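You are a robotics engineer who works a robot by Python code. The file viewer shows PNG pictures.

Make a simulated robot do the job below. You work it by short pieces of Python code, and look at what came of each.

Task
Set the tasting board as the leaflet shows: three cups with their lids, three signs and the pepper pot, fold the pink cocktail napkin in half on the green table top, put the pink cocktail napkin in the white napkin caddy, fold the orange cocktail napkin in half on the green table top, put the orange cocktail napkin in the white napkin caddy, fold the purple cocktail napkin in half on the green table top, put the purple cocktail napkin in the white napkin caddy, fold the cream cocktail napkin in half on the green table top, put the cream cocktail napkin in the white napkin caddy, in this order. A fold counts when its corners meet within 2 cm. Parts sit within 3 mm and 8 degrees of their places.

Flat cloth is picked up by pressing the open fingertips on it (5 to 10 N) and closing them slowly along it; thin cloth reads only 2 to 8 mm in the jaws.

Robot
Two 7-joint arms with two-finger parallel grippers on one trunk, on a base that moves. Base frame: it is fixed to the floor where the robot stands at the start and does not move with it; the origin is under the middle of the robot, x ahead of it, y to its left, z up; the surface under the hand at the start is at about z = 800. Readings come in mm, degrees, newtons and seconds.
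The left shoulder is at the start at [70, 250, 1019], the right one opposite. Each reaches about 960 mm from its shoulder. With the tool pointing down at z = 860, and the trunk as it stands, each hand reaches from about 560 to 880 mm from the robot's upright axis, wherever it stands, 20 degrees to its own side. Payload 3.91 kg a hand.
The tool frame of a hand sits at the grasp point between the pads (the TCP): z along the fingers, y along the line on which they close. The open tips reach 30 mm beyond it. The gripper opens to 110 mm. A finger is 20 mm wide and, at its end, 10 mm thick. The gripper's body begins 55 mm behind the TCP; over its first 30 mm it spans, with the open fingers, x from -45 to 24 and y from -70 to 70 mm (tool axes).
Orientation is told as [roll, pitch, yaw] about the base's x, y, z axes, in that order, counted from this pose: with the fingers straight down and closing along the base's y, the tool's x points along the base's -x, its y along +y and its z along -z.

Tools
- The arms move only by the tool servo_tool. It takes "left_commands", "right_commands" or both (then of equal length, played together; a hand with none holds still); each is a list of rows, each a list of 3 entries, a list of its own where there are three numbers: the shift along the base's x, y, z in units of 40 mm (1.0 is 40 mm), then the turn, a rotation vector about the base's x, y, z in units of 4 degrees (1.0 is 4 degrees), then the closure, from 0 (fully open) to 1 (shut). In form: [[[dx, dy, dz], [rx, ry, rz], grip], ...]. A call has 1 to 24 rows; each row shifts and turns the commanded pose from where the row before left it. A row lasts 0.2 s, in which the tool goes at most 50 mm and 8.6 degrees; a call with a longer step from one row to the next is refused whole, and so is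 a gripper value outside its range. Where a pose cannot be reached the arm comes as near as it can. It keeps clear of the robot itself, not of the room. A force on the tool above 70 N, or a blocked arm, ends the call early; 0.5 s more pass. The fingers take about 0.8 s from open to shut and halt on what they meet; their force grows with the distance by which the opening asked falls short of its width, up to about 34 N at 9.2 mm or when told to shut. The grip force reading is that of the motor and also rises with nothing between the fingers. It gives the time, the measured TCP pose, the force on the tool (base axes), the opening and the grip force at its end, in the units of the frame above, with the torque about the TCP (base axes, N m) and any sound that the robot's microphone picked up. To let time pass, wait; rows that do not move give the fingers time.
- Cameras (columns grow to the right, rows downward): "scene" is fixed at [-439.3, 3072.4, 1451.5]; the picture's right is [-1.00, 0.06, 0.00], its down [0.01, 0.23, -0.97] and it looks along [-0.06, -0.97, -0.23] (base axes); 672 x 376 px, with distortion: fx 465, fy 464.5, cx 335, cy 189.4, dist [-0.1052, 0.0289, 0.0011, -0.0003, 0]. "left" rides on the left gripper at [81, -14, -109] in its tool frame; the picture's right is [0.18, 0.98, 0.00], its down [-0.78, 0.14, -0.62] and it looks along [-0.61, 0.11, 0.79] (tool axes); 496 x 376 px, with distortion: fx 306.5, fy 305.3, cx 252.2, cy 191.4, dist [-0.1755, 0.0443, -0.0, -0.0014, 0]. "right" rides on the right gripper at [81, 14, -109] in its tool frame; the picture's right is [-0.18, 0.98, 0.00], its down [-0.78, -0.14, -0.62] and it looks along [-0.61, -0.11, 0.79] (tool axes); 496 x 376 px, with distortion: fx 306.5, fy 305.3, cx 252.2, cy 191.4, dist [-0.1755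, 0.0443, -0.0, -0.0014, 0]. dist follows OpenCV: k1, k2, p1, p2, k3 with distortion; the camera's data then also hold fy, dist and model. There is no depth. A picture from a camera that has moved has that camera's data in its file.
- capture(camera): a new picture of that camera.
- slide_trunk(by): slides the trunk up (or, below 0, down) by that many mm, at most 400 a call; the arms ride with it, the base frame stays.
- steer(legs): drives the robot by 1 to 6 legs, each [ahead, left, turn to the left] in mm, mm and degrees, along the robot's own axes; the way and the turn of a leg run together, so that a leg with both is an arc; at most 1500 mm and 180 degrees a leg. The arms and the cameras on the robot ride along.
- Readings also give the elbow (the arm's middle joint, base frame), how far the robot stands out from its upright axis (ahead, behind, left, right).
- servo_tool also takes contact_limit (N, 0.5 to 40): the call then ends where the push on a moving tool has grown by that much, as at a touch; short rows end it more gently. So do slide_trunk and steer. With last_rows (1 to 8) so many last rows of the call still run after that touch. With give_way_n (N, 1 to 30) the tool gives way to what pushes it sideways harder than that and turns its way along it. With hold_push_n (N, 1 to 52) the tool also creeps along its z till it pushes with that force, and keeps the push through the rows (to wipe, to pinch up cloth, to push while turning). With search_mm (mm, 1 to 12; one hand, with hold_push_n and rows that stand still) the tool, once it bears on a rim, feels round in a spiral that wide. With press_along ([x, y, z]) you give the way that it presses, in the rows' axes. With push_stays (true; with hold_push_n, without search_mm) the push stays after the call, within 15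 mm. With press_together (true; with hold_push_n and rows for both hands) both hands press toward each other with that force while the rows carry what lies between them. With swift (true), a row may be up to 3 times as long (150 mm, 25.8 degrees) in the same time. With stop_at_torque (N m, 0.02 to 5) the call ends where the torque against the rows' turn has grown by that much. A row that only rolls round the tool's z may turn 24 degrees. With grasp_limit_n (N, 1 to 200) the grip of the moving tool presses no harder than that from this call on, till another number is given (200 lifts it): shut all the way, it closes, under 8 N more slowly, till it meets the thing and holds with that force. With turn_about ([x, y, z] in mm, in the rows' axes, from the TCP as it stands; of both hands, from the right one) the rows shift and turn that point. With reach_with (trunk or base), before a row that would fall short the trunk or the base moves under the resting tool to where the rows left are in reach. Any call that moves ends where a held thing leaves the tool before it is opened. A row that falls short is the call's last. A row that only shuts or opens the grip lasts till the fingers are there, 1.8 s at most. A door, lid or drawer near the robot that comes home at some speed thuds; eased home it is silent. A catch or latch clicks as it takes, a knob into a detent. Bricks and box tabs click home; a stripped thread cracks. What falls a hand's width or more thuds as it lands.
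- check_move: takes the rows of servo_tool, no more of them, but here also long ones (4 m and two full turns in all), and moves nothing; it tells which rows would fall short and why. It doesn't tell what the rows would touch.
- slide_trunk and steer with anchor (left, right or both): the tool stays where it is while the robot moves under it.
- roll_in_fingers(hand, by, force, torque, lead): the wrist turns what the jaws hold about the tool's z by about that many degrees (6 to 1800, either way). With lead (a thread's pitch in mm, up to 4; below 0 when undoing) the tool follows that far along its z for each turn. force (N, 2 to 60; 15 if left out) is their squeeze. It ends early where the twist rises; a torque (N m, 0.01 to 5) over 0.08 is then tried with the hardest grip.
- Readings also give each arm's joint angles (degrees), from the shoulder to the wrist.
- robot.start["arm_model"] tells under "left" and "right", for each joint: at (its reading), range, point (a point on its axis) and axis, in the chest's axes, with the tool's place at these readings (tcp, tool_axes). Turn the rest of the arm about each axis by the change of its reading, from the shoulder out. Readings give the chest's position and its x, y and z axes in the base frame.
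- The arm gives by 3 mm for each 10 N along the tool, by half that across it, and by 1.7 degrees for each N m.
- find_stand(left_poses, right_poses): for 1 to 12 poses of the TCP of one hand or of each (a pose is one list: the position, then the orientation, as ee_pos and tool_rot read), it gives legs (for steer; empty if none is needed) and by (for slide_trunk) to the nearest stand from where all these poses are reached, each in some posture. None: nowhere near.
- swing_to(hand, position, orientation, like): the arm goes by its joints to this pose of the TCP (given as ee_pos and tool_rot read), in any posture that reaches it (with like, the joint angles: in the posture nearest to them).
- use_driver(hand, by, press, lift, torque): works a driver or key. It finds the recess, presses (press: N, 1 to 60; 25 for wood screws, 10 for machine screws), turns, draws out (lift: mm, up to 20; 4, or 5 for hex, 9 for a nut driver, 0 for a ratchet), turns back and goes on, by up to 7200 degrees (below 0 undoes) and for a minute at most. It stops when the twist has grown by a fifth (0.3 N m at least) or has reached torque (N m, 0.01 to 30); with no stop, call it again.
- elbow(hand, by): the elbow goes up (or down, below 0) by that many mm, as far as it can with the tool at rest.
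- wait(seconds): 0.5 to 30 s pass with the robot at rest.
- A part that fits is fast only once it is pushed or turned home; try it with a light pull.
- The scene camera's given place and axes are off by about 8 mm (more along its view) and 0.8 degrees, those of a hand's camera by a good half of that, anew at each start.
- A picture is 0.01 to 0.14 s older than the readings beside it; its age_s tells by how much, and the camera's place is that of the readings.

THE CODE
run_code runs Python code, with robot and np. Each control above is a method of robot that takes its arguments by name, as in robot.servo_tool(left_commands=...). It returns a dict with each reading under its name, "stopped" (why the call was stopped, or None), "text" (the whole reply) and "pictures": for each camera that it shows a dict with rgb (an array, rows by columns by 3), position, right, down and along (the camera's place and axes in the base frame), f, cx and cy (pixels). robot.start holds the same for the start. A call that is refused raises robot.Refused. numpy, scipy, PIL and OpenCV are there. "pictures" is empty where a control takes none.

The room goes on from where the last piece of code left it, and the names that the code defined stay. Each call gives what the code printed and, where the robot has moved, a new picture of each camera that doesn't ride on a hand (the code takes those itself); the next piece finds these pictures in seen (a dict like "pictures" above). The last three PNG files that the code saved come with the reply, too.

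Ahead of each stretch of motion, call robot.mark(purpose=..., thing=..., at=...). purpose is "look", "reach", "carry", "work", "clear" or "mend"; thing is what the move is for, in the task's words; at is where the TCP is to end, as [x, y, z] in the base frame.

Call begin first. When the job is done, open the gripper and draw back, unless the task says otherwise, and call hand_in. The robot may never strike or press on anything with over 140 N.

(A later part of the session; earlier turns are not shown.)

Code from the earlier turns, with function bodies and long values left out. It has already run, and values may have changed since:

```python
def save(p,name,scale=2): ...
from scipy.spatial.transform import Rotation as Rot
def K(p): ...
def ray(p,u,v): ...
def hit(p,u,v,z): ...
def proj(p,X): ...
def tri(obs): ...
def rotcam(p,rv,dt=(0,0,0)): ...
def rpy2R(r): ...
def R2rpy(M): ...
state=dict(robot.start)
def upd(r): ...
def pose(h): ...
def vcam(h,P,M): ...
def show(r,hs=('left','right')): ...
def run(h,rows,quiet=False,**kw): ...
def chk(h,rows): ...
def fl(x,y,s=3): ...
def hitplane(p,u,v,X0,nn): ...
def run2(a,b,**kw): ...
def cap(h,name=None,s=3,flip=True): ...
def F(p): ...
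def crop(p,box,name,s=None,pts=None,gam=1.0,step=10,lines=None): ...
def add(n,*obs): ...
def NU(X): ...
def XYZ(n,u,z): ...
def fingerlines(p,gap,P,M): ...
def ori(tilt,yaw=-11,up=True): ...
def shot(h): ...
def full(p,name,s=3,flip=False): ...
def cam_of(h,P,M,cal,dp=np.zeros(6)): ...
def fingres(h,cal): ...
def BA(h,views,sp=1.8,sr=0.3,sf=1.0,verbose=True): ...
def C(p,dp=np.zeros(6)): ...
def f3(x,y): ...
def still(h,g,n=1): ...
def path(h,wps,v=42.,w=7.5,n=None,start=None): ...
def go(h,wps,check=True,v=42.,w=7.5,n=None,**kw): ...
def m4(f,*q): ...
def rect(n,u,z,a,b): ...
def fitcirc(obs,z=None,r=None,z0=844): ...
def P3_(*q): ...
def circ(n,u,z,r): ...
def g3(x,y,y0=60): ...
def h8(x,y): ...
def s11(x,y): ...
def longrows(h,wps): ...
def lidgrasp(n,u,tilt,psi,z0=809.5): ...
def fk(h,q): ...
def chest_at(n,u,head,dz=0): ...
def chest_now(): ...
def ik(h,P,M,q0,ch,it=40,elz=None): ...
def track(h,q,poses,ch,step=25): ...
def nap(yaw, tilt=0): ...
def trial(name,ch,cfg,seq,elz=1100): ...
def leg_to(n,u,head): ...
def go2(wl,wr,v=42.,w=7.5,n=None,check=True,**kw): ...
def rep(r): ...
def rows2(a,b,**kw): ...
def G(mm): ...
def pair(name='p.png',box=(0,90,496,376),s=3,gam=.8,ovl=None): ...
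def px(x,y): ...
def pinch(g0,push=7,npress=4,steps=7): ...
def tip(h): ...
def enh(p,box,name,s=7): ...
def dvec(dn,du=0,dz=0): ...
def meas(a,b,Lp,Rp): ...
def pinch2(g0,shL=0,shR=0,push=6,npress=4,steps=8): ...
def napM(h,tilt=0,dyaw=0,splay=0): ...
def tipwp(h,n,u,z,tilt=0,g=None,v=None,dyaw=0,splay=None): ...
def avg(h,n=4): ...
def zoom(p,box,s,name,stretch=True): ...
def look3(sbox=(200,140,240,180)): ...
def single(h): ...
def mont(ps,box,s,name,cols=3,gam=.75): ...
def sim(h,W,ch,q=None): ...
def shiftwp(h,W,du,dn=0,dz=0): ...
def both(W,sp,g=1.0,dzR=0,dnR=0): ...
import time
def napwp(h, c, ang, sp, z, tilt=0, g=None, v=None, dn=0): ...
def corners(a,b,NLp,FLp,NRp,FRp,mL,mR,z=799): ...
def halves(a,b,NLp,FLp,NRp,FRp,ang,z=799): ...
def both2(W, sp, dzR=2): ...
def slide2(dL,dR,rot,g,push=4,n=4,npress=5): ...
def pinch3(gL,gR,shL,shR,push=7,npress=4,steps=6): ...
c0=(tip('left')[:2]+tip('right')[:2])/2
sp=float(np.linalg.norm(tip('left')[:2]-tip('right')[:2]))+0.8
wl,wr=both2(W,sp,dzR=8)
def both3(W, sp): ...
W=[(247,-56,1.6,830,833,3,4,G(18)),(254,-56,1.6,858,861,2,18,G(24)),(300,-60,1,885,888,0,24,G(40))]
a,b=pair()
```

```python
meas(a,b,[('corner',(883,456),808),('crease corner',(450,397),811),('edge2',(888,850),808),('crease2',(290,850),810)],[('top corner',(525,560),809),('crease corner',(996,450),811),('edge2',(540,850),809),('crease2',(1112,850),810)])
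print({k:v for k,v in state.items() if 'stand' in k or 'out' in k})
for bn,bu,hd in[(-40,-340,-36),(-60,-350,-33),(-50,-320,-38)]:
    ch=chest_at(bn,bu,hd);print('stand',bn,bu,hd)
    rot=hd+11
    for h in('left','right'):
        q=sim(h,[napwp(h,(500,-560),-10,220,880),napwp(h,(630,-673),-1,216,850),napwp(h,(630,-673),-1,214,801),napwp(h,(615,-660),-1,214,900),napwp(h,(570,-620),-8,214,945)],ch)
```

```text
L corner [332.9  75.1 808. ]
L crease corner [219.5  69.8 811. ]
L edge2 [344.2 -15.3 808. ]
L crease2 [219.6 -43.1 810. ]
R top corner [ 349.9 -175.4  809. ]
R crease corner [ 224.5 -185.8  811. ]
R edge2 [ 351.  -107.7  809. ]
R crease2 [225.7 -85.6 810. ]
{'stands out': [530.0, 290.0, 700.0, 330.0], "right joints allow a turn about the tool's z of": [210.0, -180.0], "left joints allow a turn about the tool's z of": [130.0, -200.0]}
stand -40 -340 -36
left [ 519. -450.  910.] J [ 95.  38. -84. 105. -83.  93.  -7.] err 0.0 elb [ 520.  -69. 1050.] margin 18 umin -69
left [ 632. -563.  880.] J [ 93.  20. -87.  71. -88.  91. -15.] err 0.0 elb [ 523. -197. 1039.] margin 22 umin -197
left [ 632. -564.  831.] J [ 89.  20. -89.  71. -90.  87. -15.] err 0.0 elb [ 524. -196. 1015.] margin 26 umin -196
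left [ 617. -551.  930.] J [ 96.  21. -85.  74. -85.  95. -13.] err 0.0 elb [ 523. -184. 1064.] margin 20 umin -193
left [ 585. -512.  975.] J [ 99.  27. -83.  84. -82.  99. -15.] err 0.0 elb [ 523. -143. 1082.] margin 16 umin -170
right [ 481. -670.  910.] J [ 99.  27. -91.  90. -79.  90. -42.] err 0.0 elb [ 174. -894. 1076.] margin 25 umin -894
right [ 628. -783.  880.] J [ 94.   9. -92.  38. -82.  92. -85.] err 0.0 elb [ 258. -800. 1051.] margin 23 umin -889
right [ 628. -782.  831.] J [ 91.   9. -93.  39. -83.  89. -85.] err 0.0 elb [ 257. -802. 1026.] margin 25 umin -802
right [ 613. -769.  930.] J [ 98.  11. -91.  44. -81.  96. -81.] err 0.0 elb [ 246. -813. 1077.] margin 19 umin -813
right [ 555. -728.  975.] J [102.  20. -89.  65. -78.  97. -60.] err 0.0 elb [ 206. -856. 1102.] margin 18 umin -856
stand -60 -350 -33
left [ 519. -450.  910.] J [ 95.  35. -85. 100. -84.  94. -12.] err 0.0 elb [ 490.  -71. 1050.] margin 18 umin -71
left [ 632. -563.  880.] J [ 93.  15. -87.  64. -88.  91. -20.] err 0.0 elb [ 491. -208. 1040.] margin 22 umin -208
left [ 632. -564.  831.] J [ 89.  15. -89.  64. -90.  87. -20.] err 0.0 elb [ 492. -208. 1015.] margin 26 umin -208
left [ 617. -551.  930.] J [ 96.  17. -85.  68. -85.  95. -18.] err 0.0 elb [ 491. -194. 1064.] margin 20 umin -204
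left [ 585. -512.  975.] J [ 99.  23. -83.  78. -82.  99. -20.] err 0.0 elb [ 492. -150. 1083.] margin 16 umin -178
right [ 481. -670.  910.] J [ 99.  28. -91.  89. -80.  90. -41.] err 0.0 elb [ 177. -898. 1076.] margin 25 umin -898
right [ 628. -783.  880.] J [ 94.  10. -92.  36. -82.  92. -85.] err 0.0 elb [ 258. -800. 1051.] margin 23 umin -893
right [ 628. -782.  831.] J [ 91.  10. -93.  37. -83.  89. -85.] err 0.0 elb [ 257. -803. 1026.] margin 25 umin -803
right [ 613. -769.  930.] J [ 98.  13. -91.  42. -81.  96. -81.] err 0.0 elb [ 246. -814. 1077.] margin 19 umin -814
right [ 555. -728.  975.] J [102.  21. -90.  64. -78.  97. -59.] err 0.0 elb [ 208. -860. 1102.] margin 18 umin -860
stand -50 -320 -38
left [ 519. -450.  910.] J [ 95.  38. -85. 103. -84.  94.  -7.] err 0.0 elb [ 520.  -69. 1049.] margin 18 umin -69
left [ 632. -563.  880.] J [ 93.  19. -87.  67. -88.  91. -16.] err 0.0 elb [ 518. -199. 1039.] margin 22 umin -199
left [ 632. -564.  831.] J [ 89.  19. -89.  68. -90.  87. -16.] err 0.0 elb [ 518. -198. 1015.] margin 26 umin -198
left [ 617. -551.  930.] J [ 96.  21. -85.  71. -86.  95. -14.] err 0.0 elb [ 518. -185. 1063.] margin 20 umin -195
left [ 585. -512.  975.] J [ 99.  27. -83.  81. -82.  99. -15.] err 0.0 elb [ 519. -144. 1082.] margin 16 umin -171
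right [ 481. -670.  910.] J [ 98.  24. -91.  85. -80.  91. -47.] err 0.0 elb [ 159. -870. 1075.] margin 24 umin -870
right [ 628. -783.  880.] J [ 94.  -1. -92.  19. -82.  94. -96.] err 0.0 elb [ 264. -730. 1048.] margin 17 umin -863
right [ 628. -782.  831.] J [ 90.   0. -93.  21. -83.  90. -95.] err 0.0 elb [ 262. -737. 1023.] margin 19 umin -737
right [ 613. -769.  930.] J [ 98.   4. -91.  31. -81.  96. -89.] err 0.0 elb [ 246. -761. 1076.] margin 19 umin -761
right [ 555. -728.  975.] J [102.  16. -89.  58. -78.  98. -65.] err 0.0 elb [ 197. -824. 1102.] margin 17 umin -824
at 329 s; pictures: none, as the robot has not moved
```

```python
def shelfd(P):
    lo=np.array([579,-154,1127]);hi=np.array([812,377,1400])
    return np.linalg.norm(np.maximum(np.maximum(lo-P,P-hi),0))
def armclear(pts):
    segs=[(pts[1],pts[3]),(pts[3],pts[5])]
    return min(shelfd(p+(q-p)*t) for p,q in segs for t in np.linspace(0,1,25)),min(p[1] for p in pts)
def simpath(h,q,W,ch,lab=''):
    p,m,_,_=fk(h,q);P0=ch[1]@p+ch[0];M0=ch[1]@m
    for w in W:
        P,M=w[:2];rv=Rot.from_matrix(M@M0.T).as_rotvec();n=int(np.linalg.norm(P-P0)/20)+2;sd=1e9;um=1e9;mm=999
        for k in range(1,n+1):
            q,e,pts,mg=ik(h,P0+(P-P0)*k/n,Rot.from_rotvec(rv*k/n).as_matrix()@M0,q,ch,it=8);s,u=armclear(pts);sd=min(sd,s);um=min(um,u);mm=min(mm,mg)
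        print(lab,h,NU(P).round(),'J',q.round(),'err',round(e,1),'shelf',round(sd),'umin',round(um),'margin',round(mm));P0,M0=P,M
    return q
def simsteer(h,q,A,B):
    p,m,pts,_=fk(h,q);sd=1e9;um=1e9
    for t in np.linspace(0,1,15):
        s=np.array(A)*(1-t)+np.array(B)*t;ch=chest_at(*s);ch=(ch[0]+5*ch[1][:,0]+[0,0,4],ch[1])
        X=np.array([NU(ch[1]@x+ch[0]) for x in pts]);d,u=armclear(X);sd=min(sd,d);um=min(um,u)
    print('steer',h,'TCP ends',NU(ch[1]@p+ch[0]).round(),'shelf',round(sd),'umin',round(um));return ch
SB=(-130,-280,-11);SC=(-55,-345,-33)
for h in('left','right'):
    q=np.array(state[h+'_joint angles'])
    ch=simsteer(h,q,SB,SC)
    q=simpath(h,q,[napwp(h,(545,-530),-8,220,872),napwp(h,(630,-673),-1,218,850),napwp(h,(630,-673),-1,214,801),napwp(h,(625,-668),-1,214,900),napwp(h,(610,-645),-2,214,942),napwp(h,(565,-570),-6,214,945)],ch)
    ch=simsteer(h,q,SC,SB)
    q=simpath(h,q,[napwp(h,(512,-368),0,214,938),napwp(h,(352,-371),0,214,813,10)],ch)
```

```text
steer left TCP ends [ 466. -197.  923.] shelf 114 umin -209
 left [ 561. -419.  902.] J [ 94.  38. -85.  99. -85.  93. -15.] err 0.0 shelf 91 umin -410 margin 18
 left [ 632. -562.  880.] J [ 92.  16. -87.  66. -88.  91. -19.] err 0.0 shelf 92 umin -553 margin 22
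 left [ 632. -564.  831.] J [ 89.  15. -89.  66. -90.  87. -19.] err 0.0 shelf 130 umin -555 margin 25
 left [ 627. -559.  930.] J [ 96.  16. -85.  66. -86.  94. -18.] err 0.0 shelf 111 umin -554 margin 21
 left [ 614. -536.  972.] J [ 99.  19. -84.  71. -84.  98. -17.] err 0.0 shelf 92 umin -544 margin 17
 left [ 576. -462.  975.] J [ 99.  31. -82.  88. -82.  99. -15.] err 0.0 shelf 71 umin -514 margin 16
steer left TCP ends [ 499. -151.  975.] shelf 71 umin -452
 left [ 512. -259.  968.] J [ 98.  16. -82.  78. -82.  98. -27.] err 0.0 shelf 80 umin -250 margin 16
 left [ 347. -262.  842.] J [ 91.  25. -90. 118. -99.  87.   3.] err 0.0 shelf 117 umin -253 margin 18
steer right TCP ends [ 385. -404.  925.] shelf 267 umin -770
 right [ 529. -641.  902.] J [ 98.  21. -92.  80. -80.  89. -45.] err 0.0 shelf 336 umin -861 margin 26
 right [ 628. -784.  880.] J [ 94.  13. -93.  40. -82.  92. -83.] err 0.0 shelf 518 umin -860 margin 23
 right [ 628. -782.  831.] J [ 91.  13. -93.  41. -83.  88. -83.] err 0.0 shelf 647 umin -822 margin 24
 right [ 623. -777.  930.] J [ 98.  13. -92.  41. -81.  95. -82.] err 0.0 shelf 636 umin -823 margin 20
 right [ 606. -754.  972.] J [101.  15. -91.  48. -79.  98. -76.] err 0.0 shelf 613 umin -822 margin 17
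 right [ 554. -678.  975.] J [102.  20. -89.  70. -77.  96. -55.] err 0.0 shelf 538 umin -850 margin 17
steer right TCP ends [ 559. -361.  975.] shelf 221 umin -850
 right [ 512. -477.  968.] J [103.  38. -90.  87. -77.  95. -40.] err 0.0 shelf 236 umin -757 margin 19
 right [ 347. -480.  842.] J [ 96.  54. -96. 128. -96.  80. -16.] err 0.0 shelf 347 umin -842 margin 16
at 329 s; pictures: none, as the robot has not moved
```

```python
robot.mark(purpose='reach',thing='cream cocktail napkin',at=list(map(float,tipwp('left',631,-566,801,0)[0])))
lg=leg_to(*SC);print(lg)
r=upd(robot.steer(legs=[lg]));rep(r);print(state['robot x, y, heading'],NU(chest_now()[0]))
g=G(40)
W=[(545,-530,-8,872,0,40,g),(630,-673,-1,852,0,30,g)]
r=go2(*both2(W,219))
a,b=pair()
```

```text
[82.05188635045, -48.79428105629425, -21.9]
t 330.4 stopped None
  left [ 461.7 -189.   915.4] [0.3, 3.7, 58.6] F [-0.5 -0.3 -0.3] gap 41.1 gf 0.1 elb [ 356.  170. 1035.] J [ 95.  74. -80. 127. -78.  98. -34.]
  right [ 384.9 -396.8  917.5] [-0.3, 4.0, -121.2] F [-0.1  0.4  0.1] gap 40.7 gf 0.1 elb [ 272. -765. 1111.] J [103.   6. -89. 104. -77.  85.   7.]
[-124.1, -324.5, -32.2] [ -53.5 -344.3 1018.3]
t 334.5 stopped None
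  left [ 632.4 -560.1  882.3] [0.0, 3.8, 77.9] F [-0.3  0.3 -0.2] gap 41.1 gf 0.1 elb [ 491. -202. 1041.] J [ 93.  14. -86.  65. -88.  92. -20.]
  right [ 628.  -784.1  884.4] [0.0, 3.8, -102.0] F [-0.1  0.4  0.4] gap 40.7 gf 0.1 elb [ 254. -818. 1055.] J [ 95.  14. -92.  42. -82.  93. -82.]
at 334 s; pictures: scene, l.png, r.png
```

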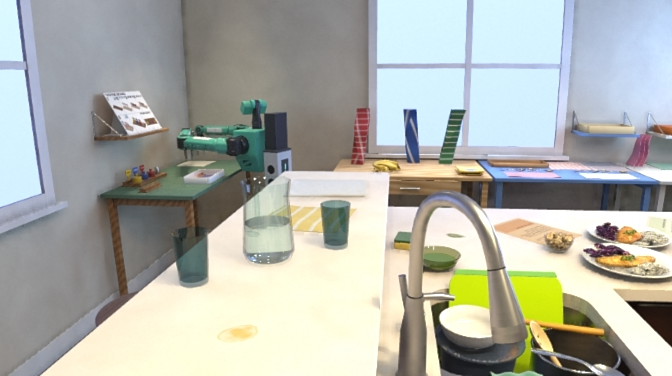

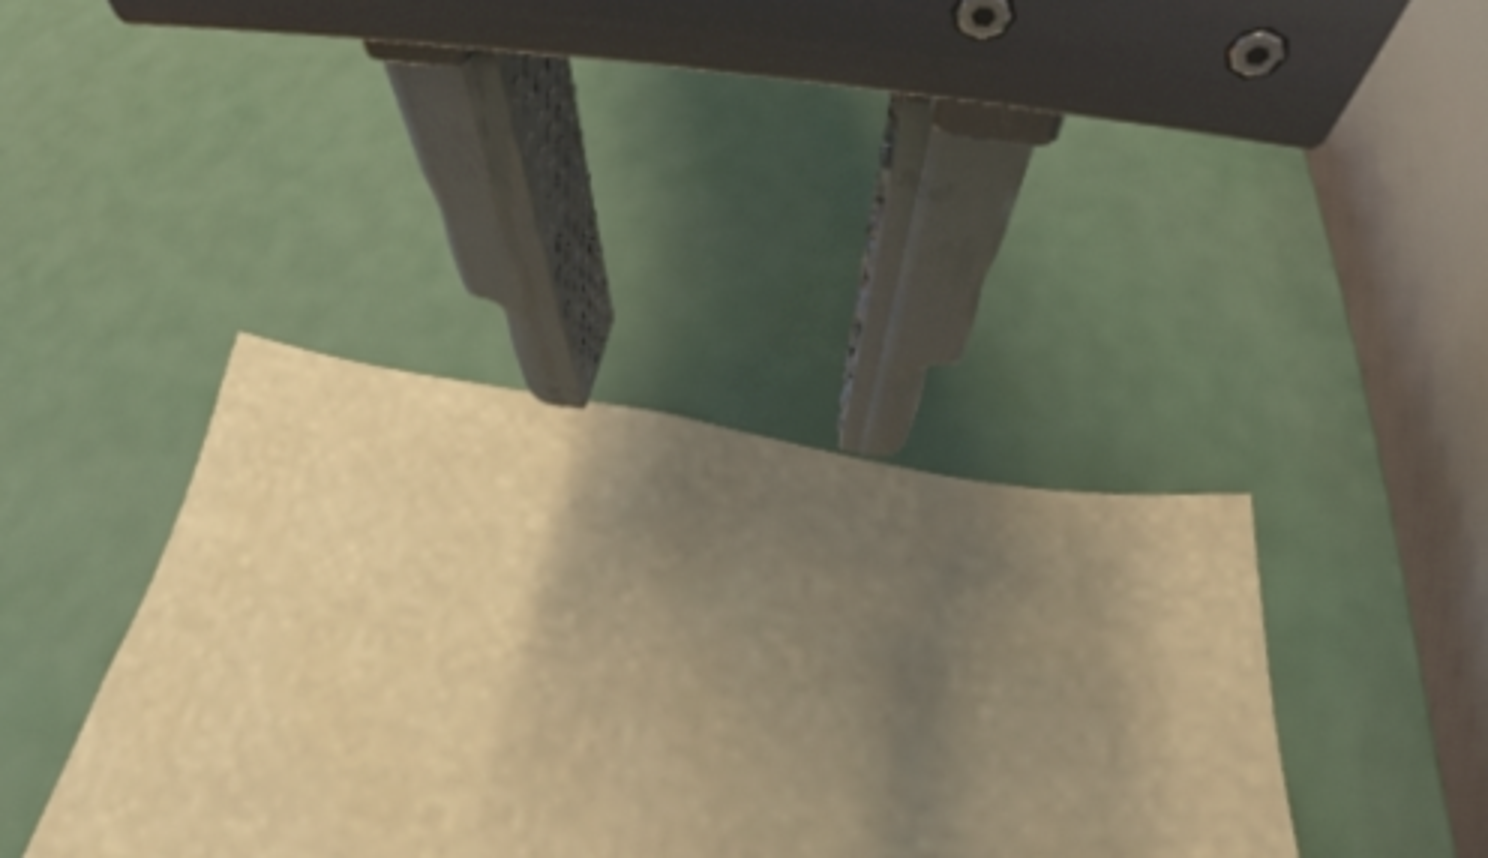

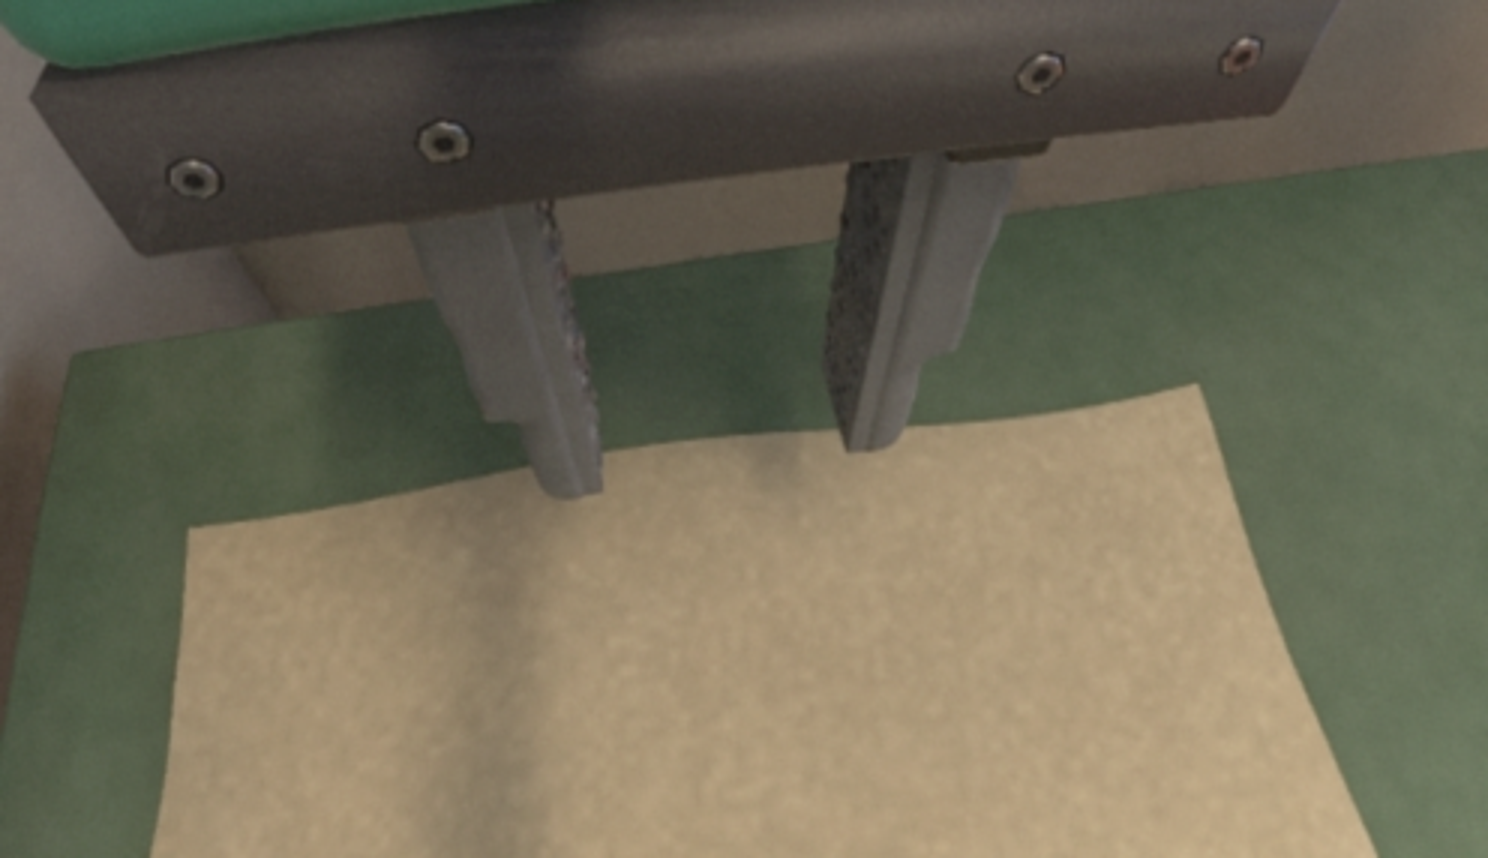

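```python
mL,mR,ang=corners(a,b,(239,331),(1251,494),(1199,383),(189,528),(720,425),(720,437))
```

```text
NL [ 501.3 -539.5] FL [ 750.6 -547. ] NR [ 498.4 -794.4] FR [ 752.8 -802.1] sides 249.5 254.5 254.8 255.1
mid L [ 625.9 -543.3] edge [ 628.2 -545.6] mid R [ 625.6 -798.3] edge [ 623.1 -804.5] angle -0.1 len 255.0
at 334 s; pictures: none, as the robot has not moved
```

```python
c=(627.8,-675);ang=-1.3;sp=215;g=G(41)
r=go2([napwp('left',c,ang,sp,820,0,g,22),napwp('left',c,ang,sp,803,0,g,10)],[napwp('right',c,ang,sp,822,0,g,22),napwp('right',c,ang,sp,805,0,g,10)])
r=pinch2(41,0.7,0.7,push=7,npress=4,steps=7)
a,b=pair()
print(tip('left'),tip('right'))
```

```text
t 335.8 stopped None
  left [ 629.9 -565.1  831.9] [0.0, 4.1, 77.9] F [ 0.1 -0.3 -0.4] gap 41.1 gf 0.1 elb [ 492. -204. 1015.] J [ 89.  14. -88.  65. -90.  88. -19.]
  right [ 626.  -784.1  834.3] [0.0, 4.1, -102.3] F [0.2 0.2 0.4] gap 40.7 gf 0.0 elb [ 251. -824. 1030.] J [ 92.  16. -93.  44. -83.  89. -81.]
t 340.0 stopped None
  left [ 629.7 -566.2  828.9] [-0.1, 4.0, 77.9] F [-0.4  0.2  6.5] gap 1.9 gf 32.2 elb [ 491. -206. 1013.] J [ 89.  14. -88.  64. -91.  87. -19.]
  right [ 626.  -784.4  833.6] [0.3, 4.1, -102.3] F [-0.3 -0.4  7.6] gap 1.9 gf 33.1 elb [ 252. -824. 1028.] J [ 92.  15. -93.  44. -84.  88. -81.]
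[ 629.7 -568.3  799. ] [ 626.2 -782.2  803.7]
at 340 s; pictures: scene, l.png, r.png
```

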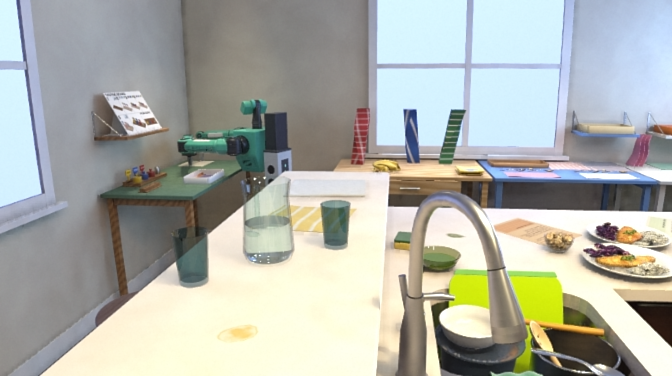

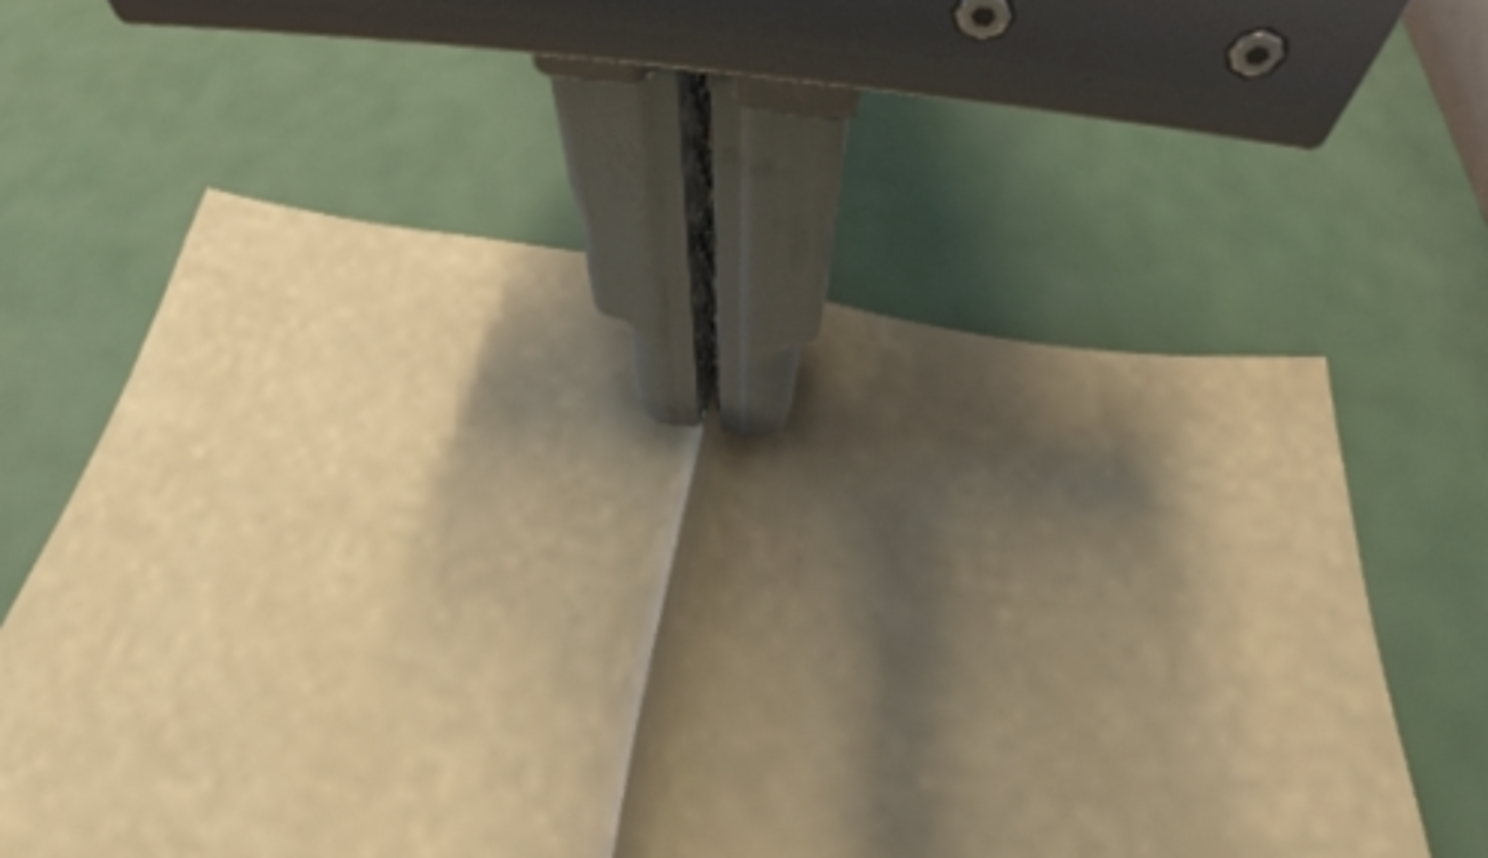

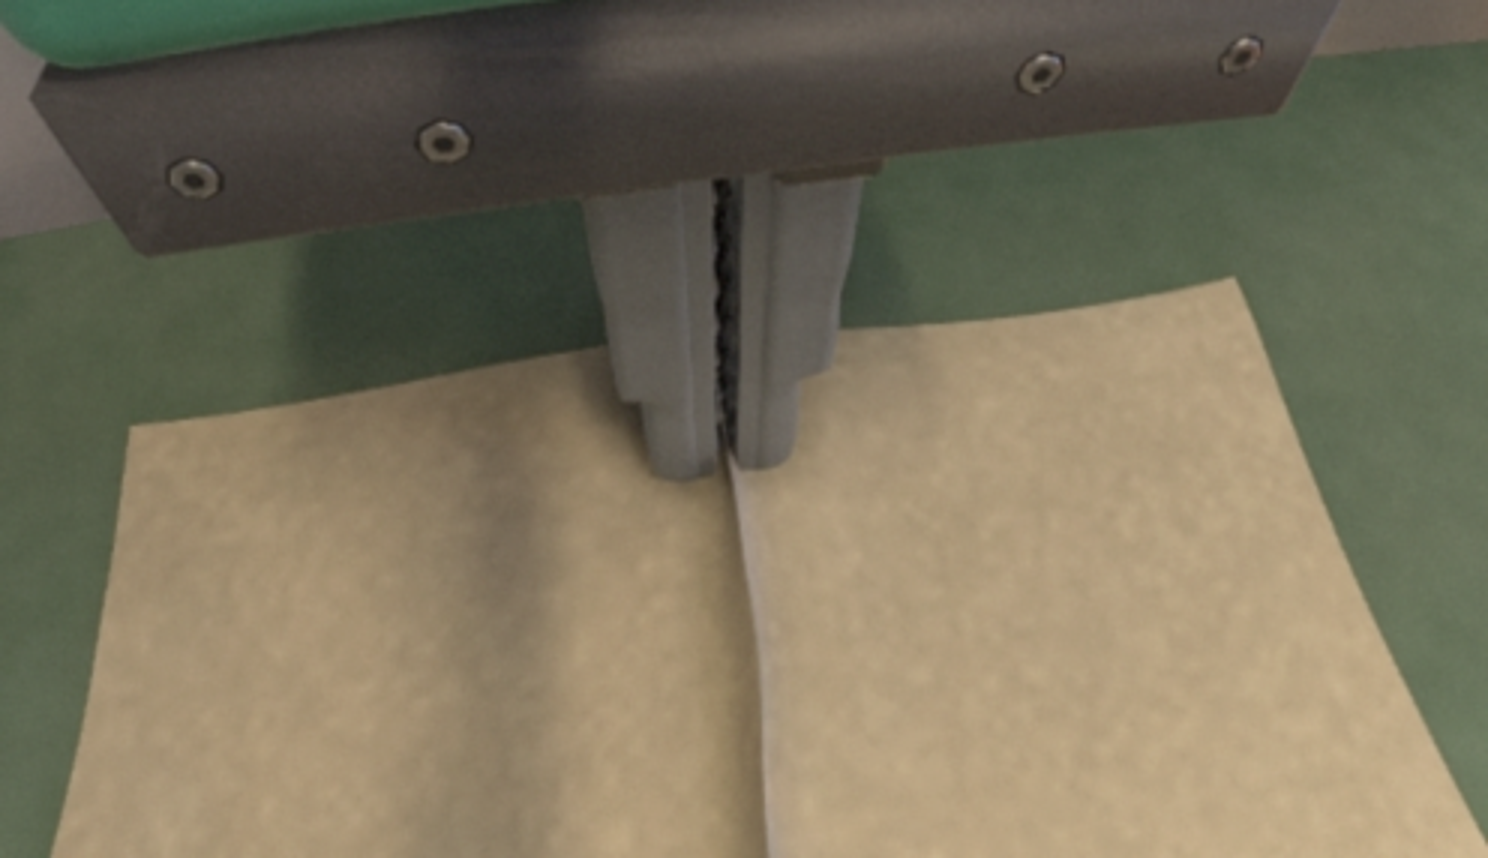

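```python
halves(a,b,(208,187),(1326,357),(1236,277),(132,427),ang)
robot.mark(purpose='work',thing='fold the cream cocktail napkin',at=list(map(float,tipwp('left',352,-263,813,10)[0])))
c0=(tip('left')[:2]+tip('right')[:2])/2;sp=float(np.linalg.norm(tip('left')[:2]-tip('right')[:2]))+0.2;print(c0,sp)
W=[(c0[0],c0[1],-1,828,0,14),(c0[0]-6,c0[1]+4,-1,905,0,26),(606,-648,-2,944,0,26),(556,-580,-6,945,0,26)]
r=go2(*both2(W,sp,dzR=4))
a,b=pair()
print(tip('left'),tip('right'))
```

```text
NL [ 515.5 -540.3] across -114.8 along 25.4
FL [ 738. -549.] across 107.8 along 21.8
NR [ 512.2 -794.8] across -113.7 along -15.2
FR [ 737.3 -803.3] across 111.6 along -18.6
[ 627.9 -675.3] 214.11835024811725
t 342.9 stopped None
  left [ 568.2 -471.1  970.7] [0.1, 4.3, 73.0] F [-0.9 -1.  -0.5] gap 1.9 gf 32.3 elb [ 493. -103. 1075.] J [ 98.  28. -81.  87. -82.  99. -14.]
  right [ 544.4 -688.4  975.1] [-0.2, 4.1, -106.9] F [0.4 1.3 0.3] gap 1.9 gf 33.1 elb [ 212. -861. 1101.] J [102.  23. -88.  72. -78.  98. -54.]
[ 567.9 -473.4  940.8] [ 544.6 -686.2  945.2]
at 343 s; pictures: scene, l.png, r.png
```

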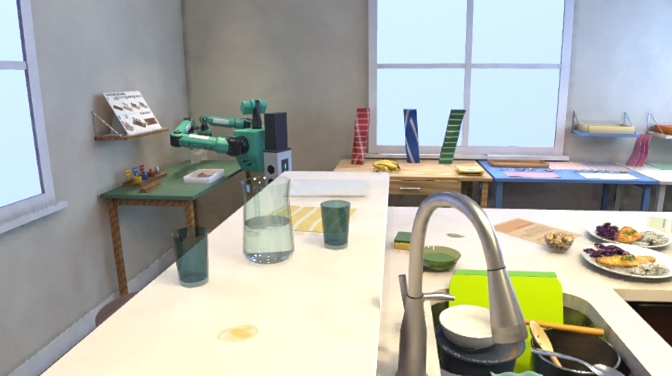

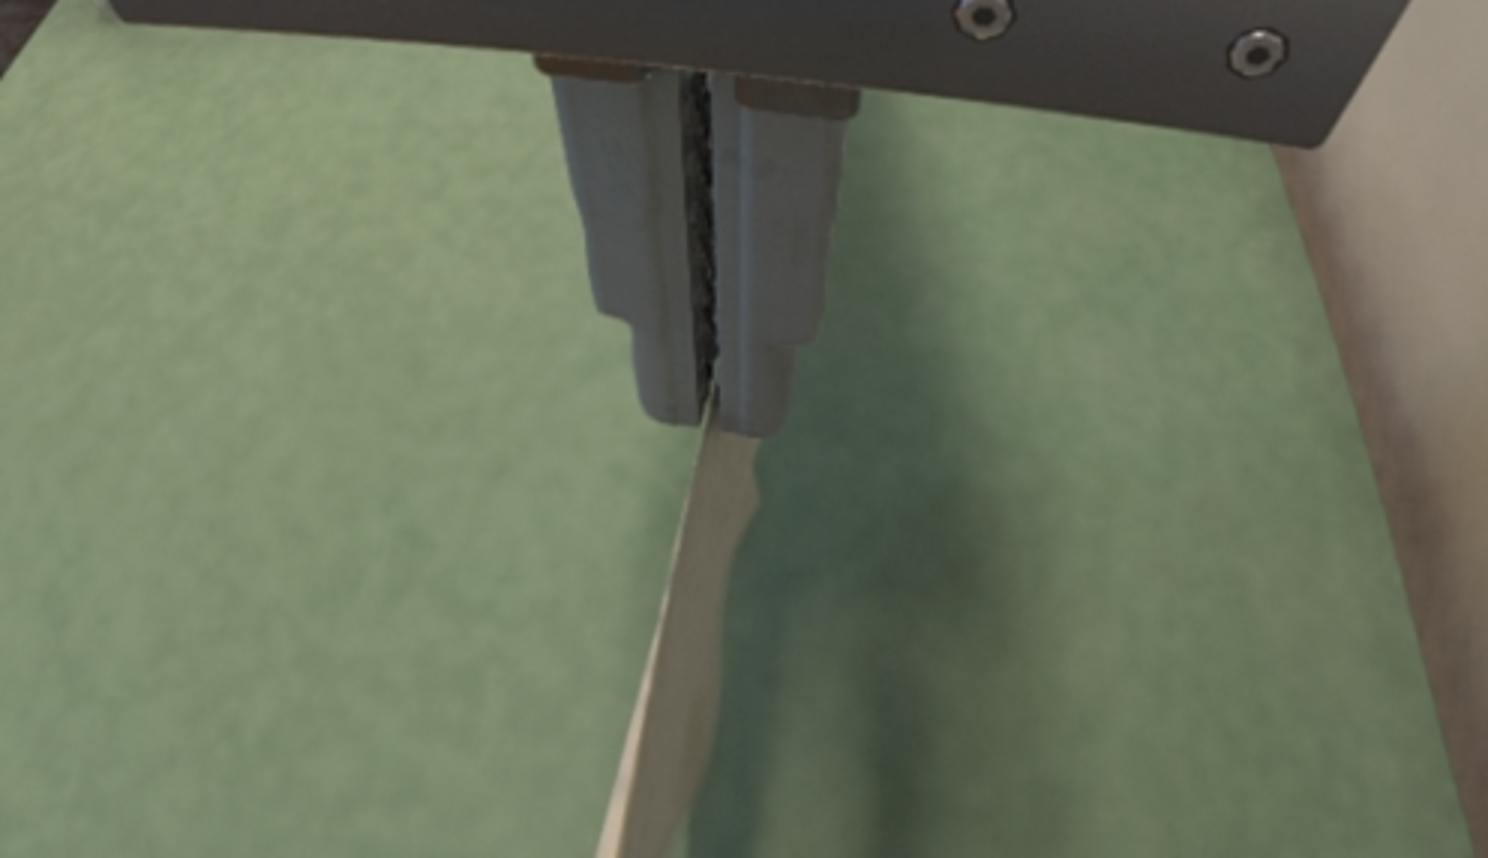

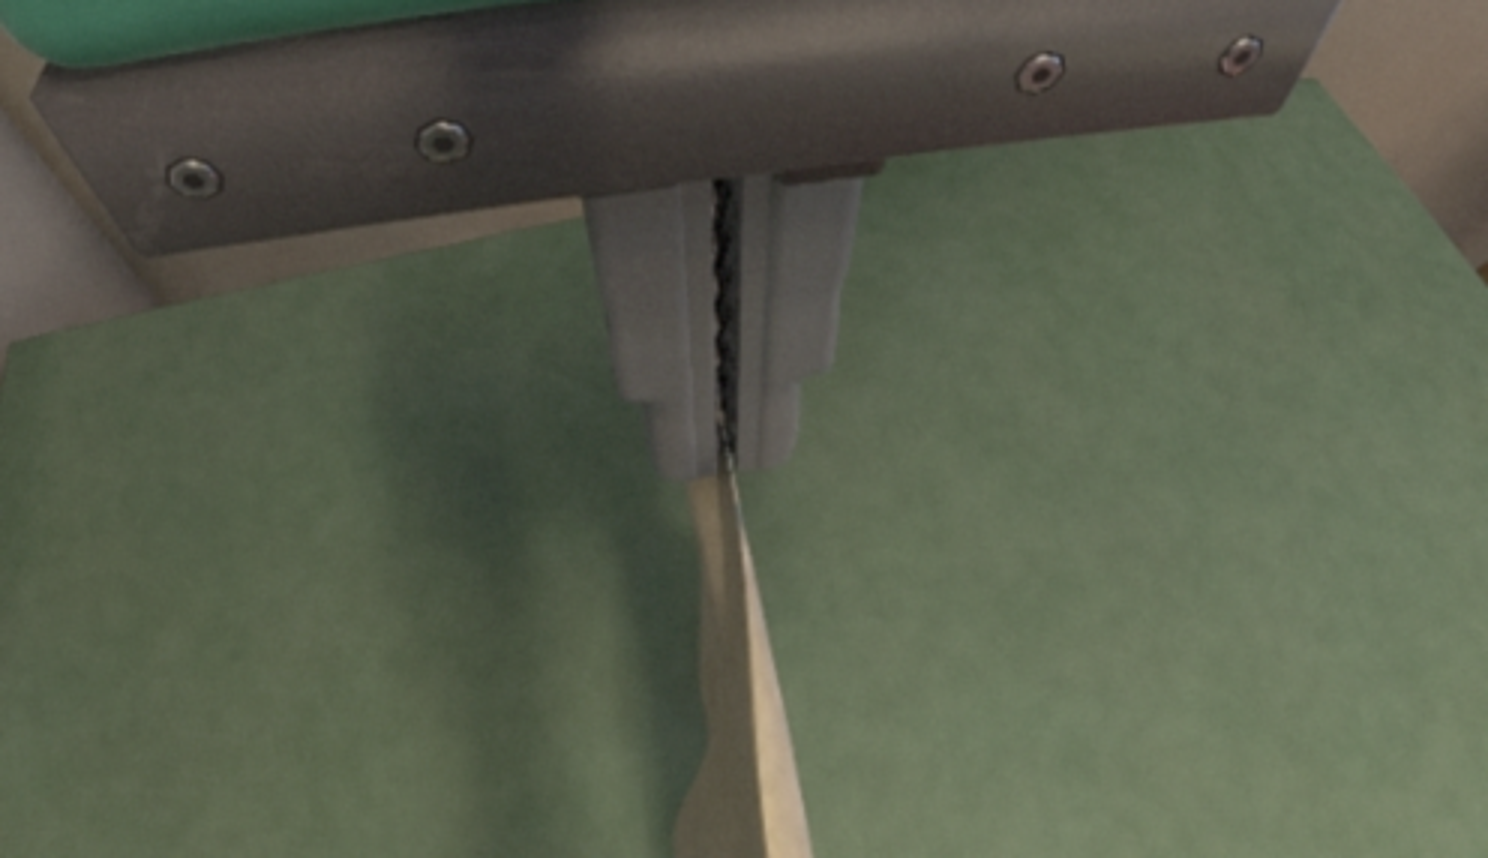

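```python
lg=leg_to(*SB);print(lg)
r=upd(robot.steer(legs=[lg]));rep(r);print(state['robot x, y, heading'],NU(chest_now()[0]),tip('left'),tip('right'))
W=[(512,-368,0,936,0,20)]
r=go2(*both2(W,sp,dzR=3))
time.sleep(0.8)
a,b=pair()
print(tip('left'),tip('right'))
```

```text
[-80.76951956780294, 48.44405070890094, 21.200000000000003]
t 345.4 stopped None
  left [ 501.4 -171.   971.1] [0.0, 4.2, 94.4] F [ 0.  -1.7 -0.8] gap 1.9 gf 31.9 elb [ 296.  143. 1076.] J [ 98.  28. -81.  87. -82.  99. -14.]
  right [ 558.9 -381.9  976.3] [-0.2, 4.1, -85.3] F [-0.5  1.3  0.3] gap 1.9 gf 33.2 elb [ 315. -665. 1101.] J [102.  23. -88.  72. -78.  98. -54.]
[-175.5, -253.4, -10.4] [-122.4 -282.9 1018.4] [ 502.  -173.1  941.2] [ 558.3 -379.8  946.4]
t 347.4 stopped None
  left [ 512.3 -260.7  965.9] [0.1, 3.8, 79.2] F [-0.3 -1.8 -0.3] gap 1.9 gf 32.1 elb [ 325.   64. 1077.] J [ 98.  16. -81.  79. -83.  99. -27.]
  right [ 512.1 -478.2  968.2] [0.1, 3.8, -101.1] F [-0.1  1.8  0.4] gap 1.9 gf 33.3 elb [ 266. -762. 1091.] J [103.  38. -88.  88. -78.  97. -38.]
[ 512.2 -262.7  936. ] [ 512.2 -476.2  938.3]
at 348 s; pictures: scene, l.png, r.png
```

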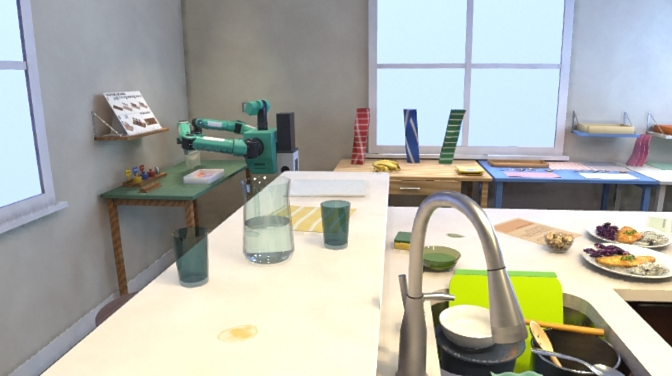

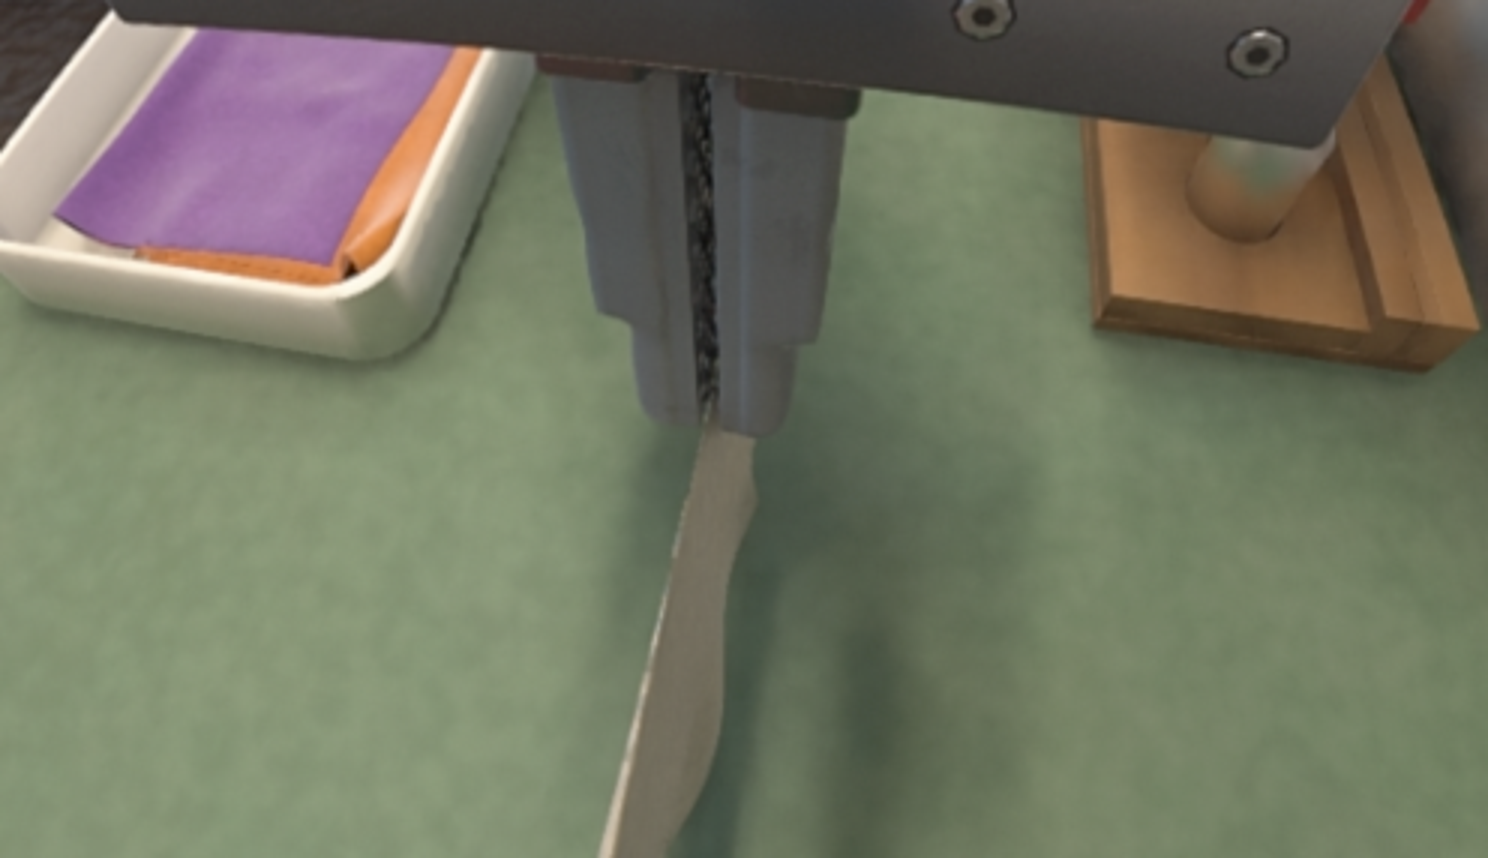

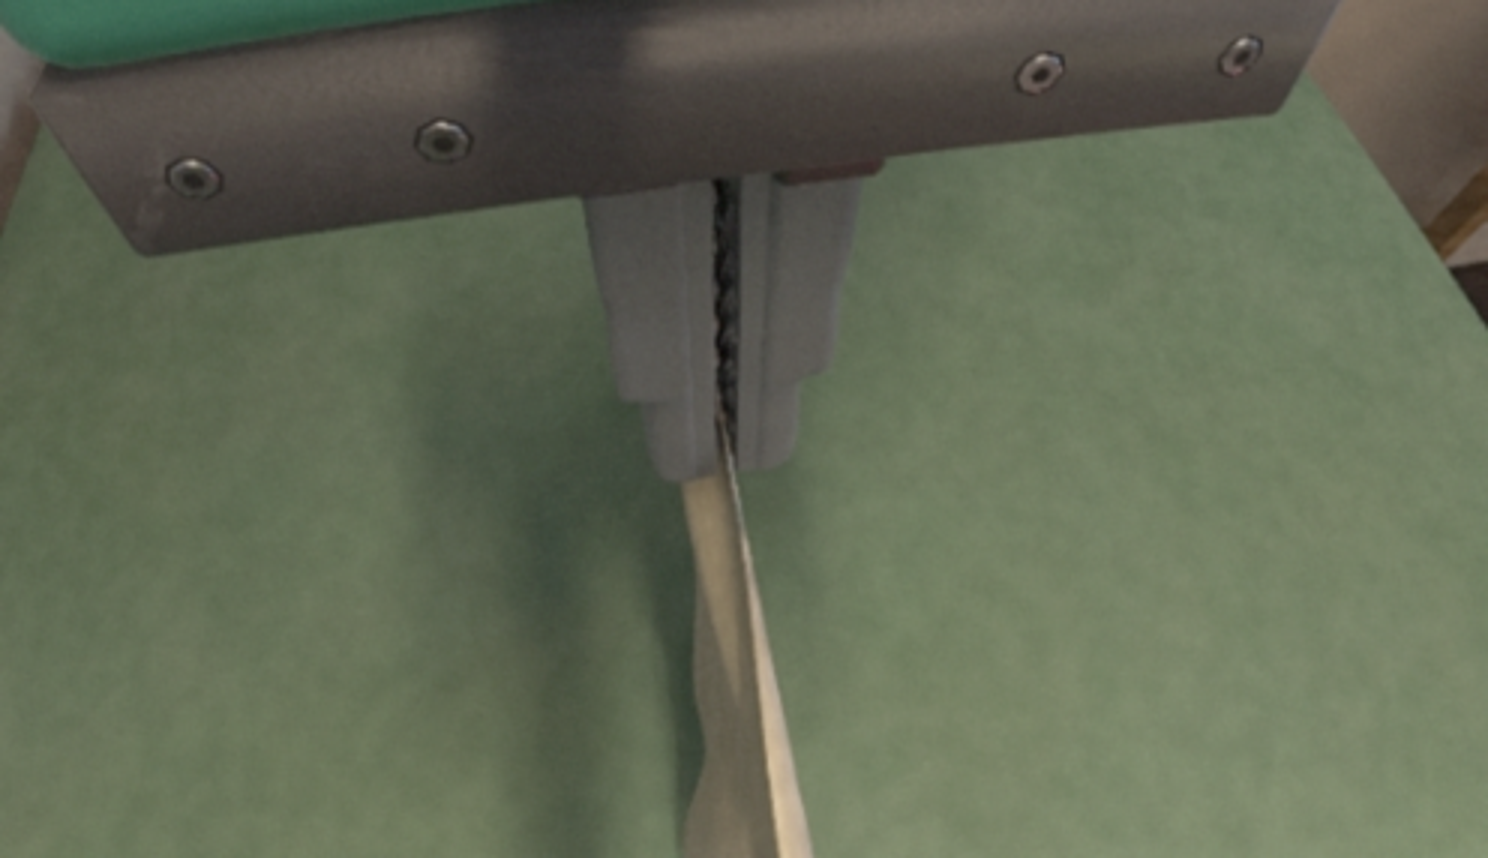

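```python
W=[(503,-368,0,920,0,10),(441,-368,0,893,3,16),(391,-368,0,853,7,22),(352,-368,0,813,10,20)]
r=go2(*both2(W,sp-0.5,dzR=2))
a,b=pair()
print(tip('left'),tip('right'))
```

```text
t 351.2 stopped None
  left [ 347.3 -258.3  842.5] [-10.1, 4.2, 78.3] F [-0.5 -2.7 -0.3] gap 1.9 gf 32.7 elb [ 308.  127. 1021.] J [ 91.  26. -88. 119. -99.  88.   2.]
  right [ 346.8 -476.3  844.2] [9.8, 4.2, -100.1] F [-0.   2.7  0.8] gap 1.9 gf 32.8 elb [ 198. -843. 1037.] J [ 95.  54. -93. 129. -96.  83. -15.]
[ 352.5 -260.5  813. ] [ 351.8 -474.   814.7]
at 351 s; pictures: scene, l.png, r.png
```

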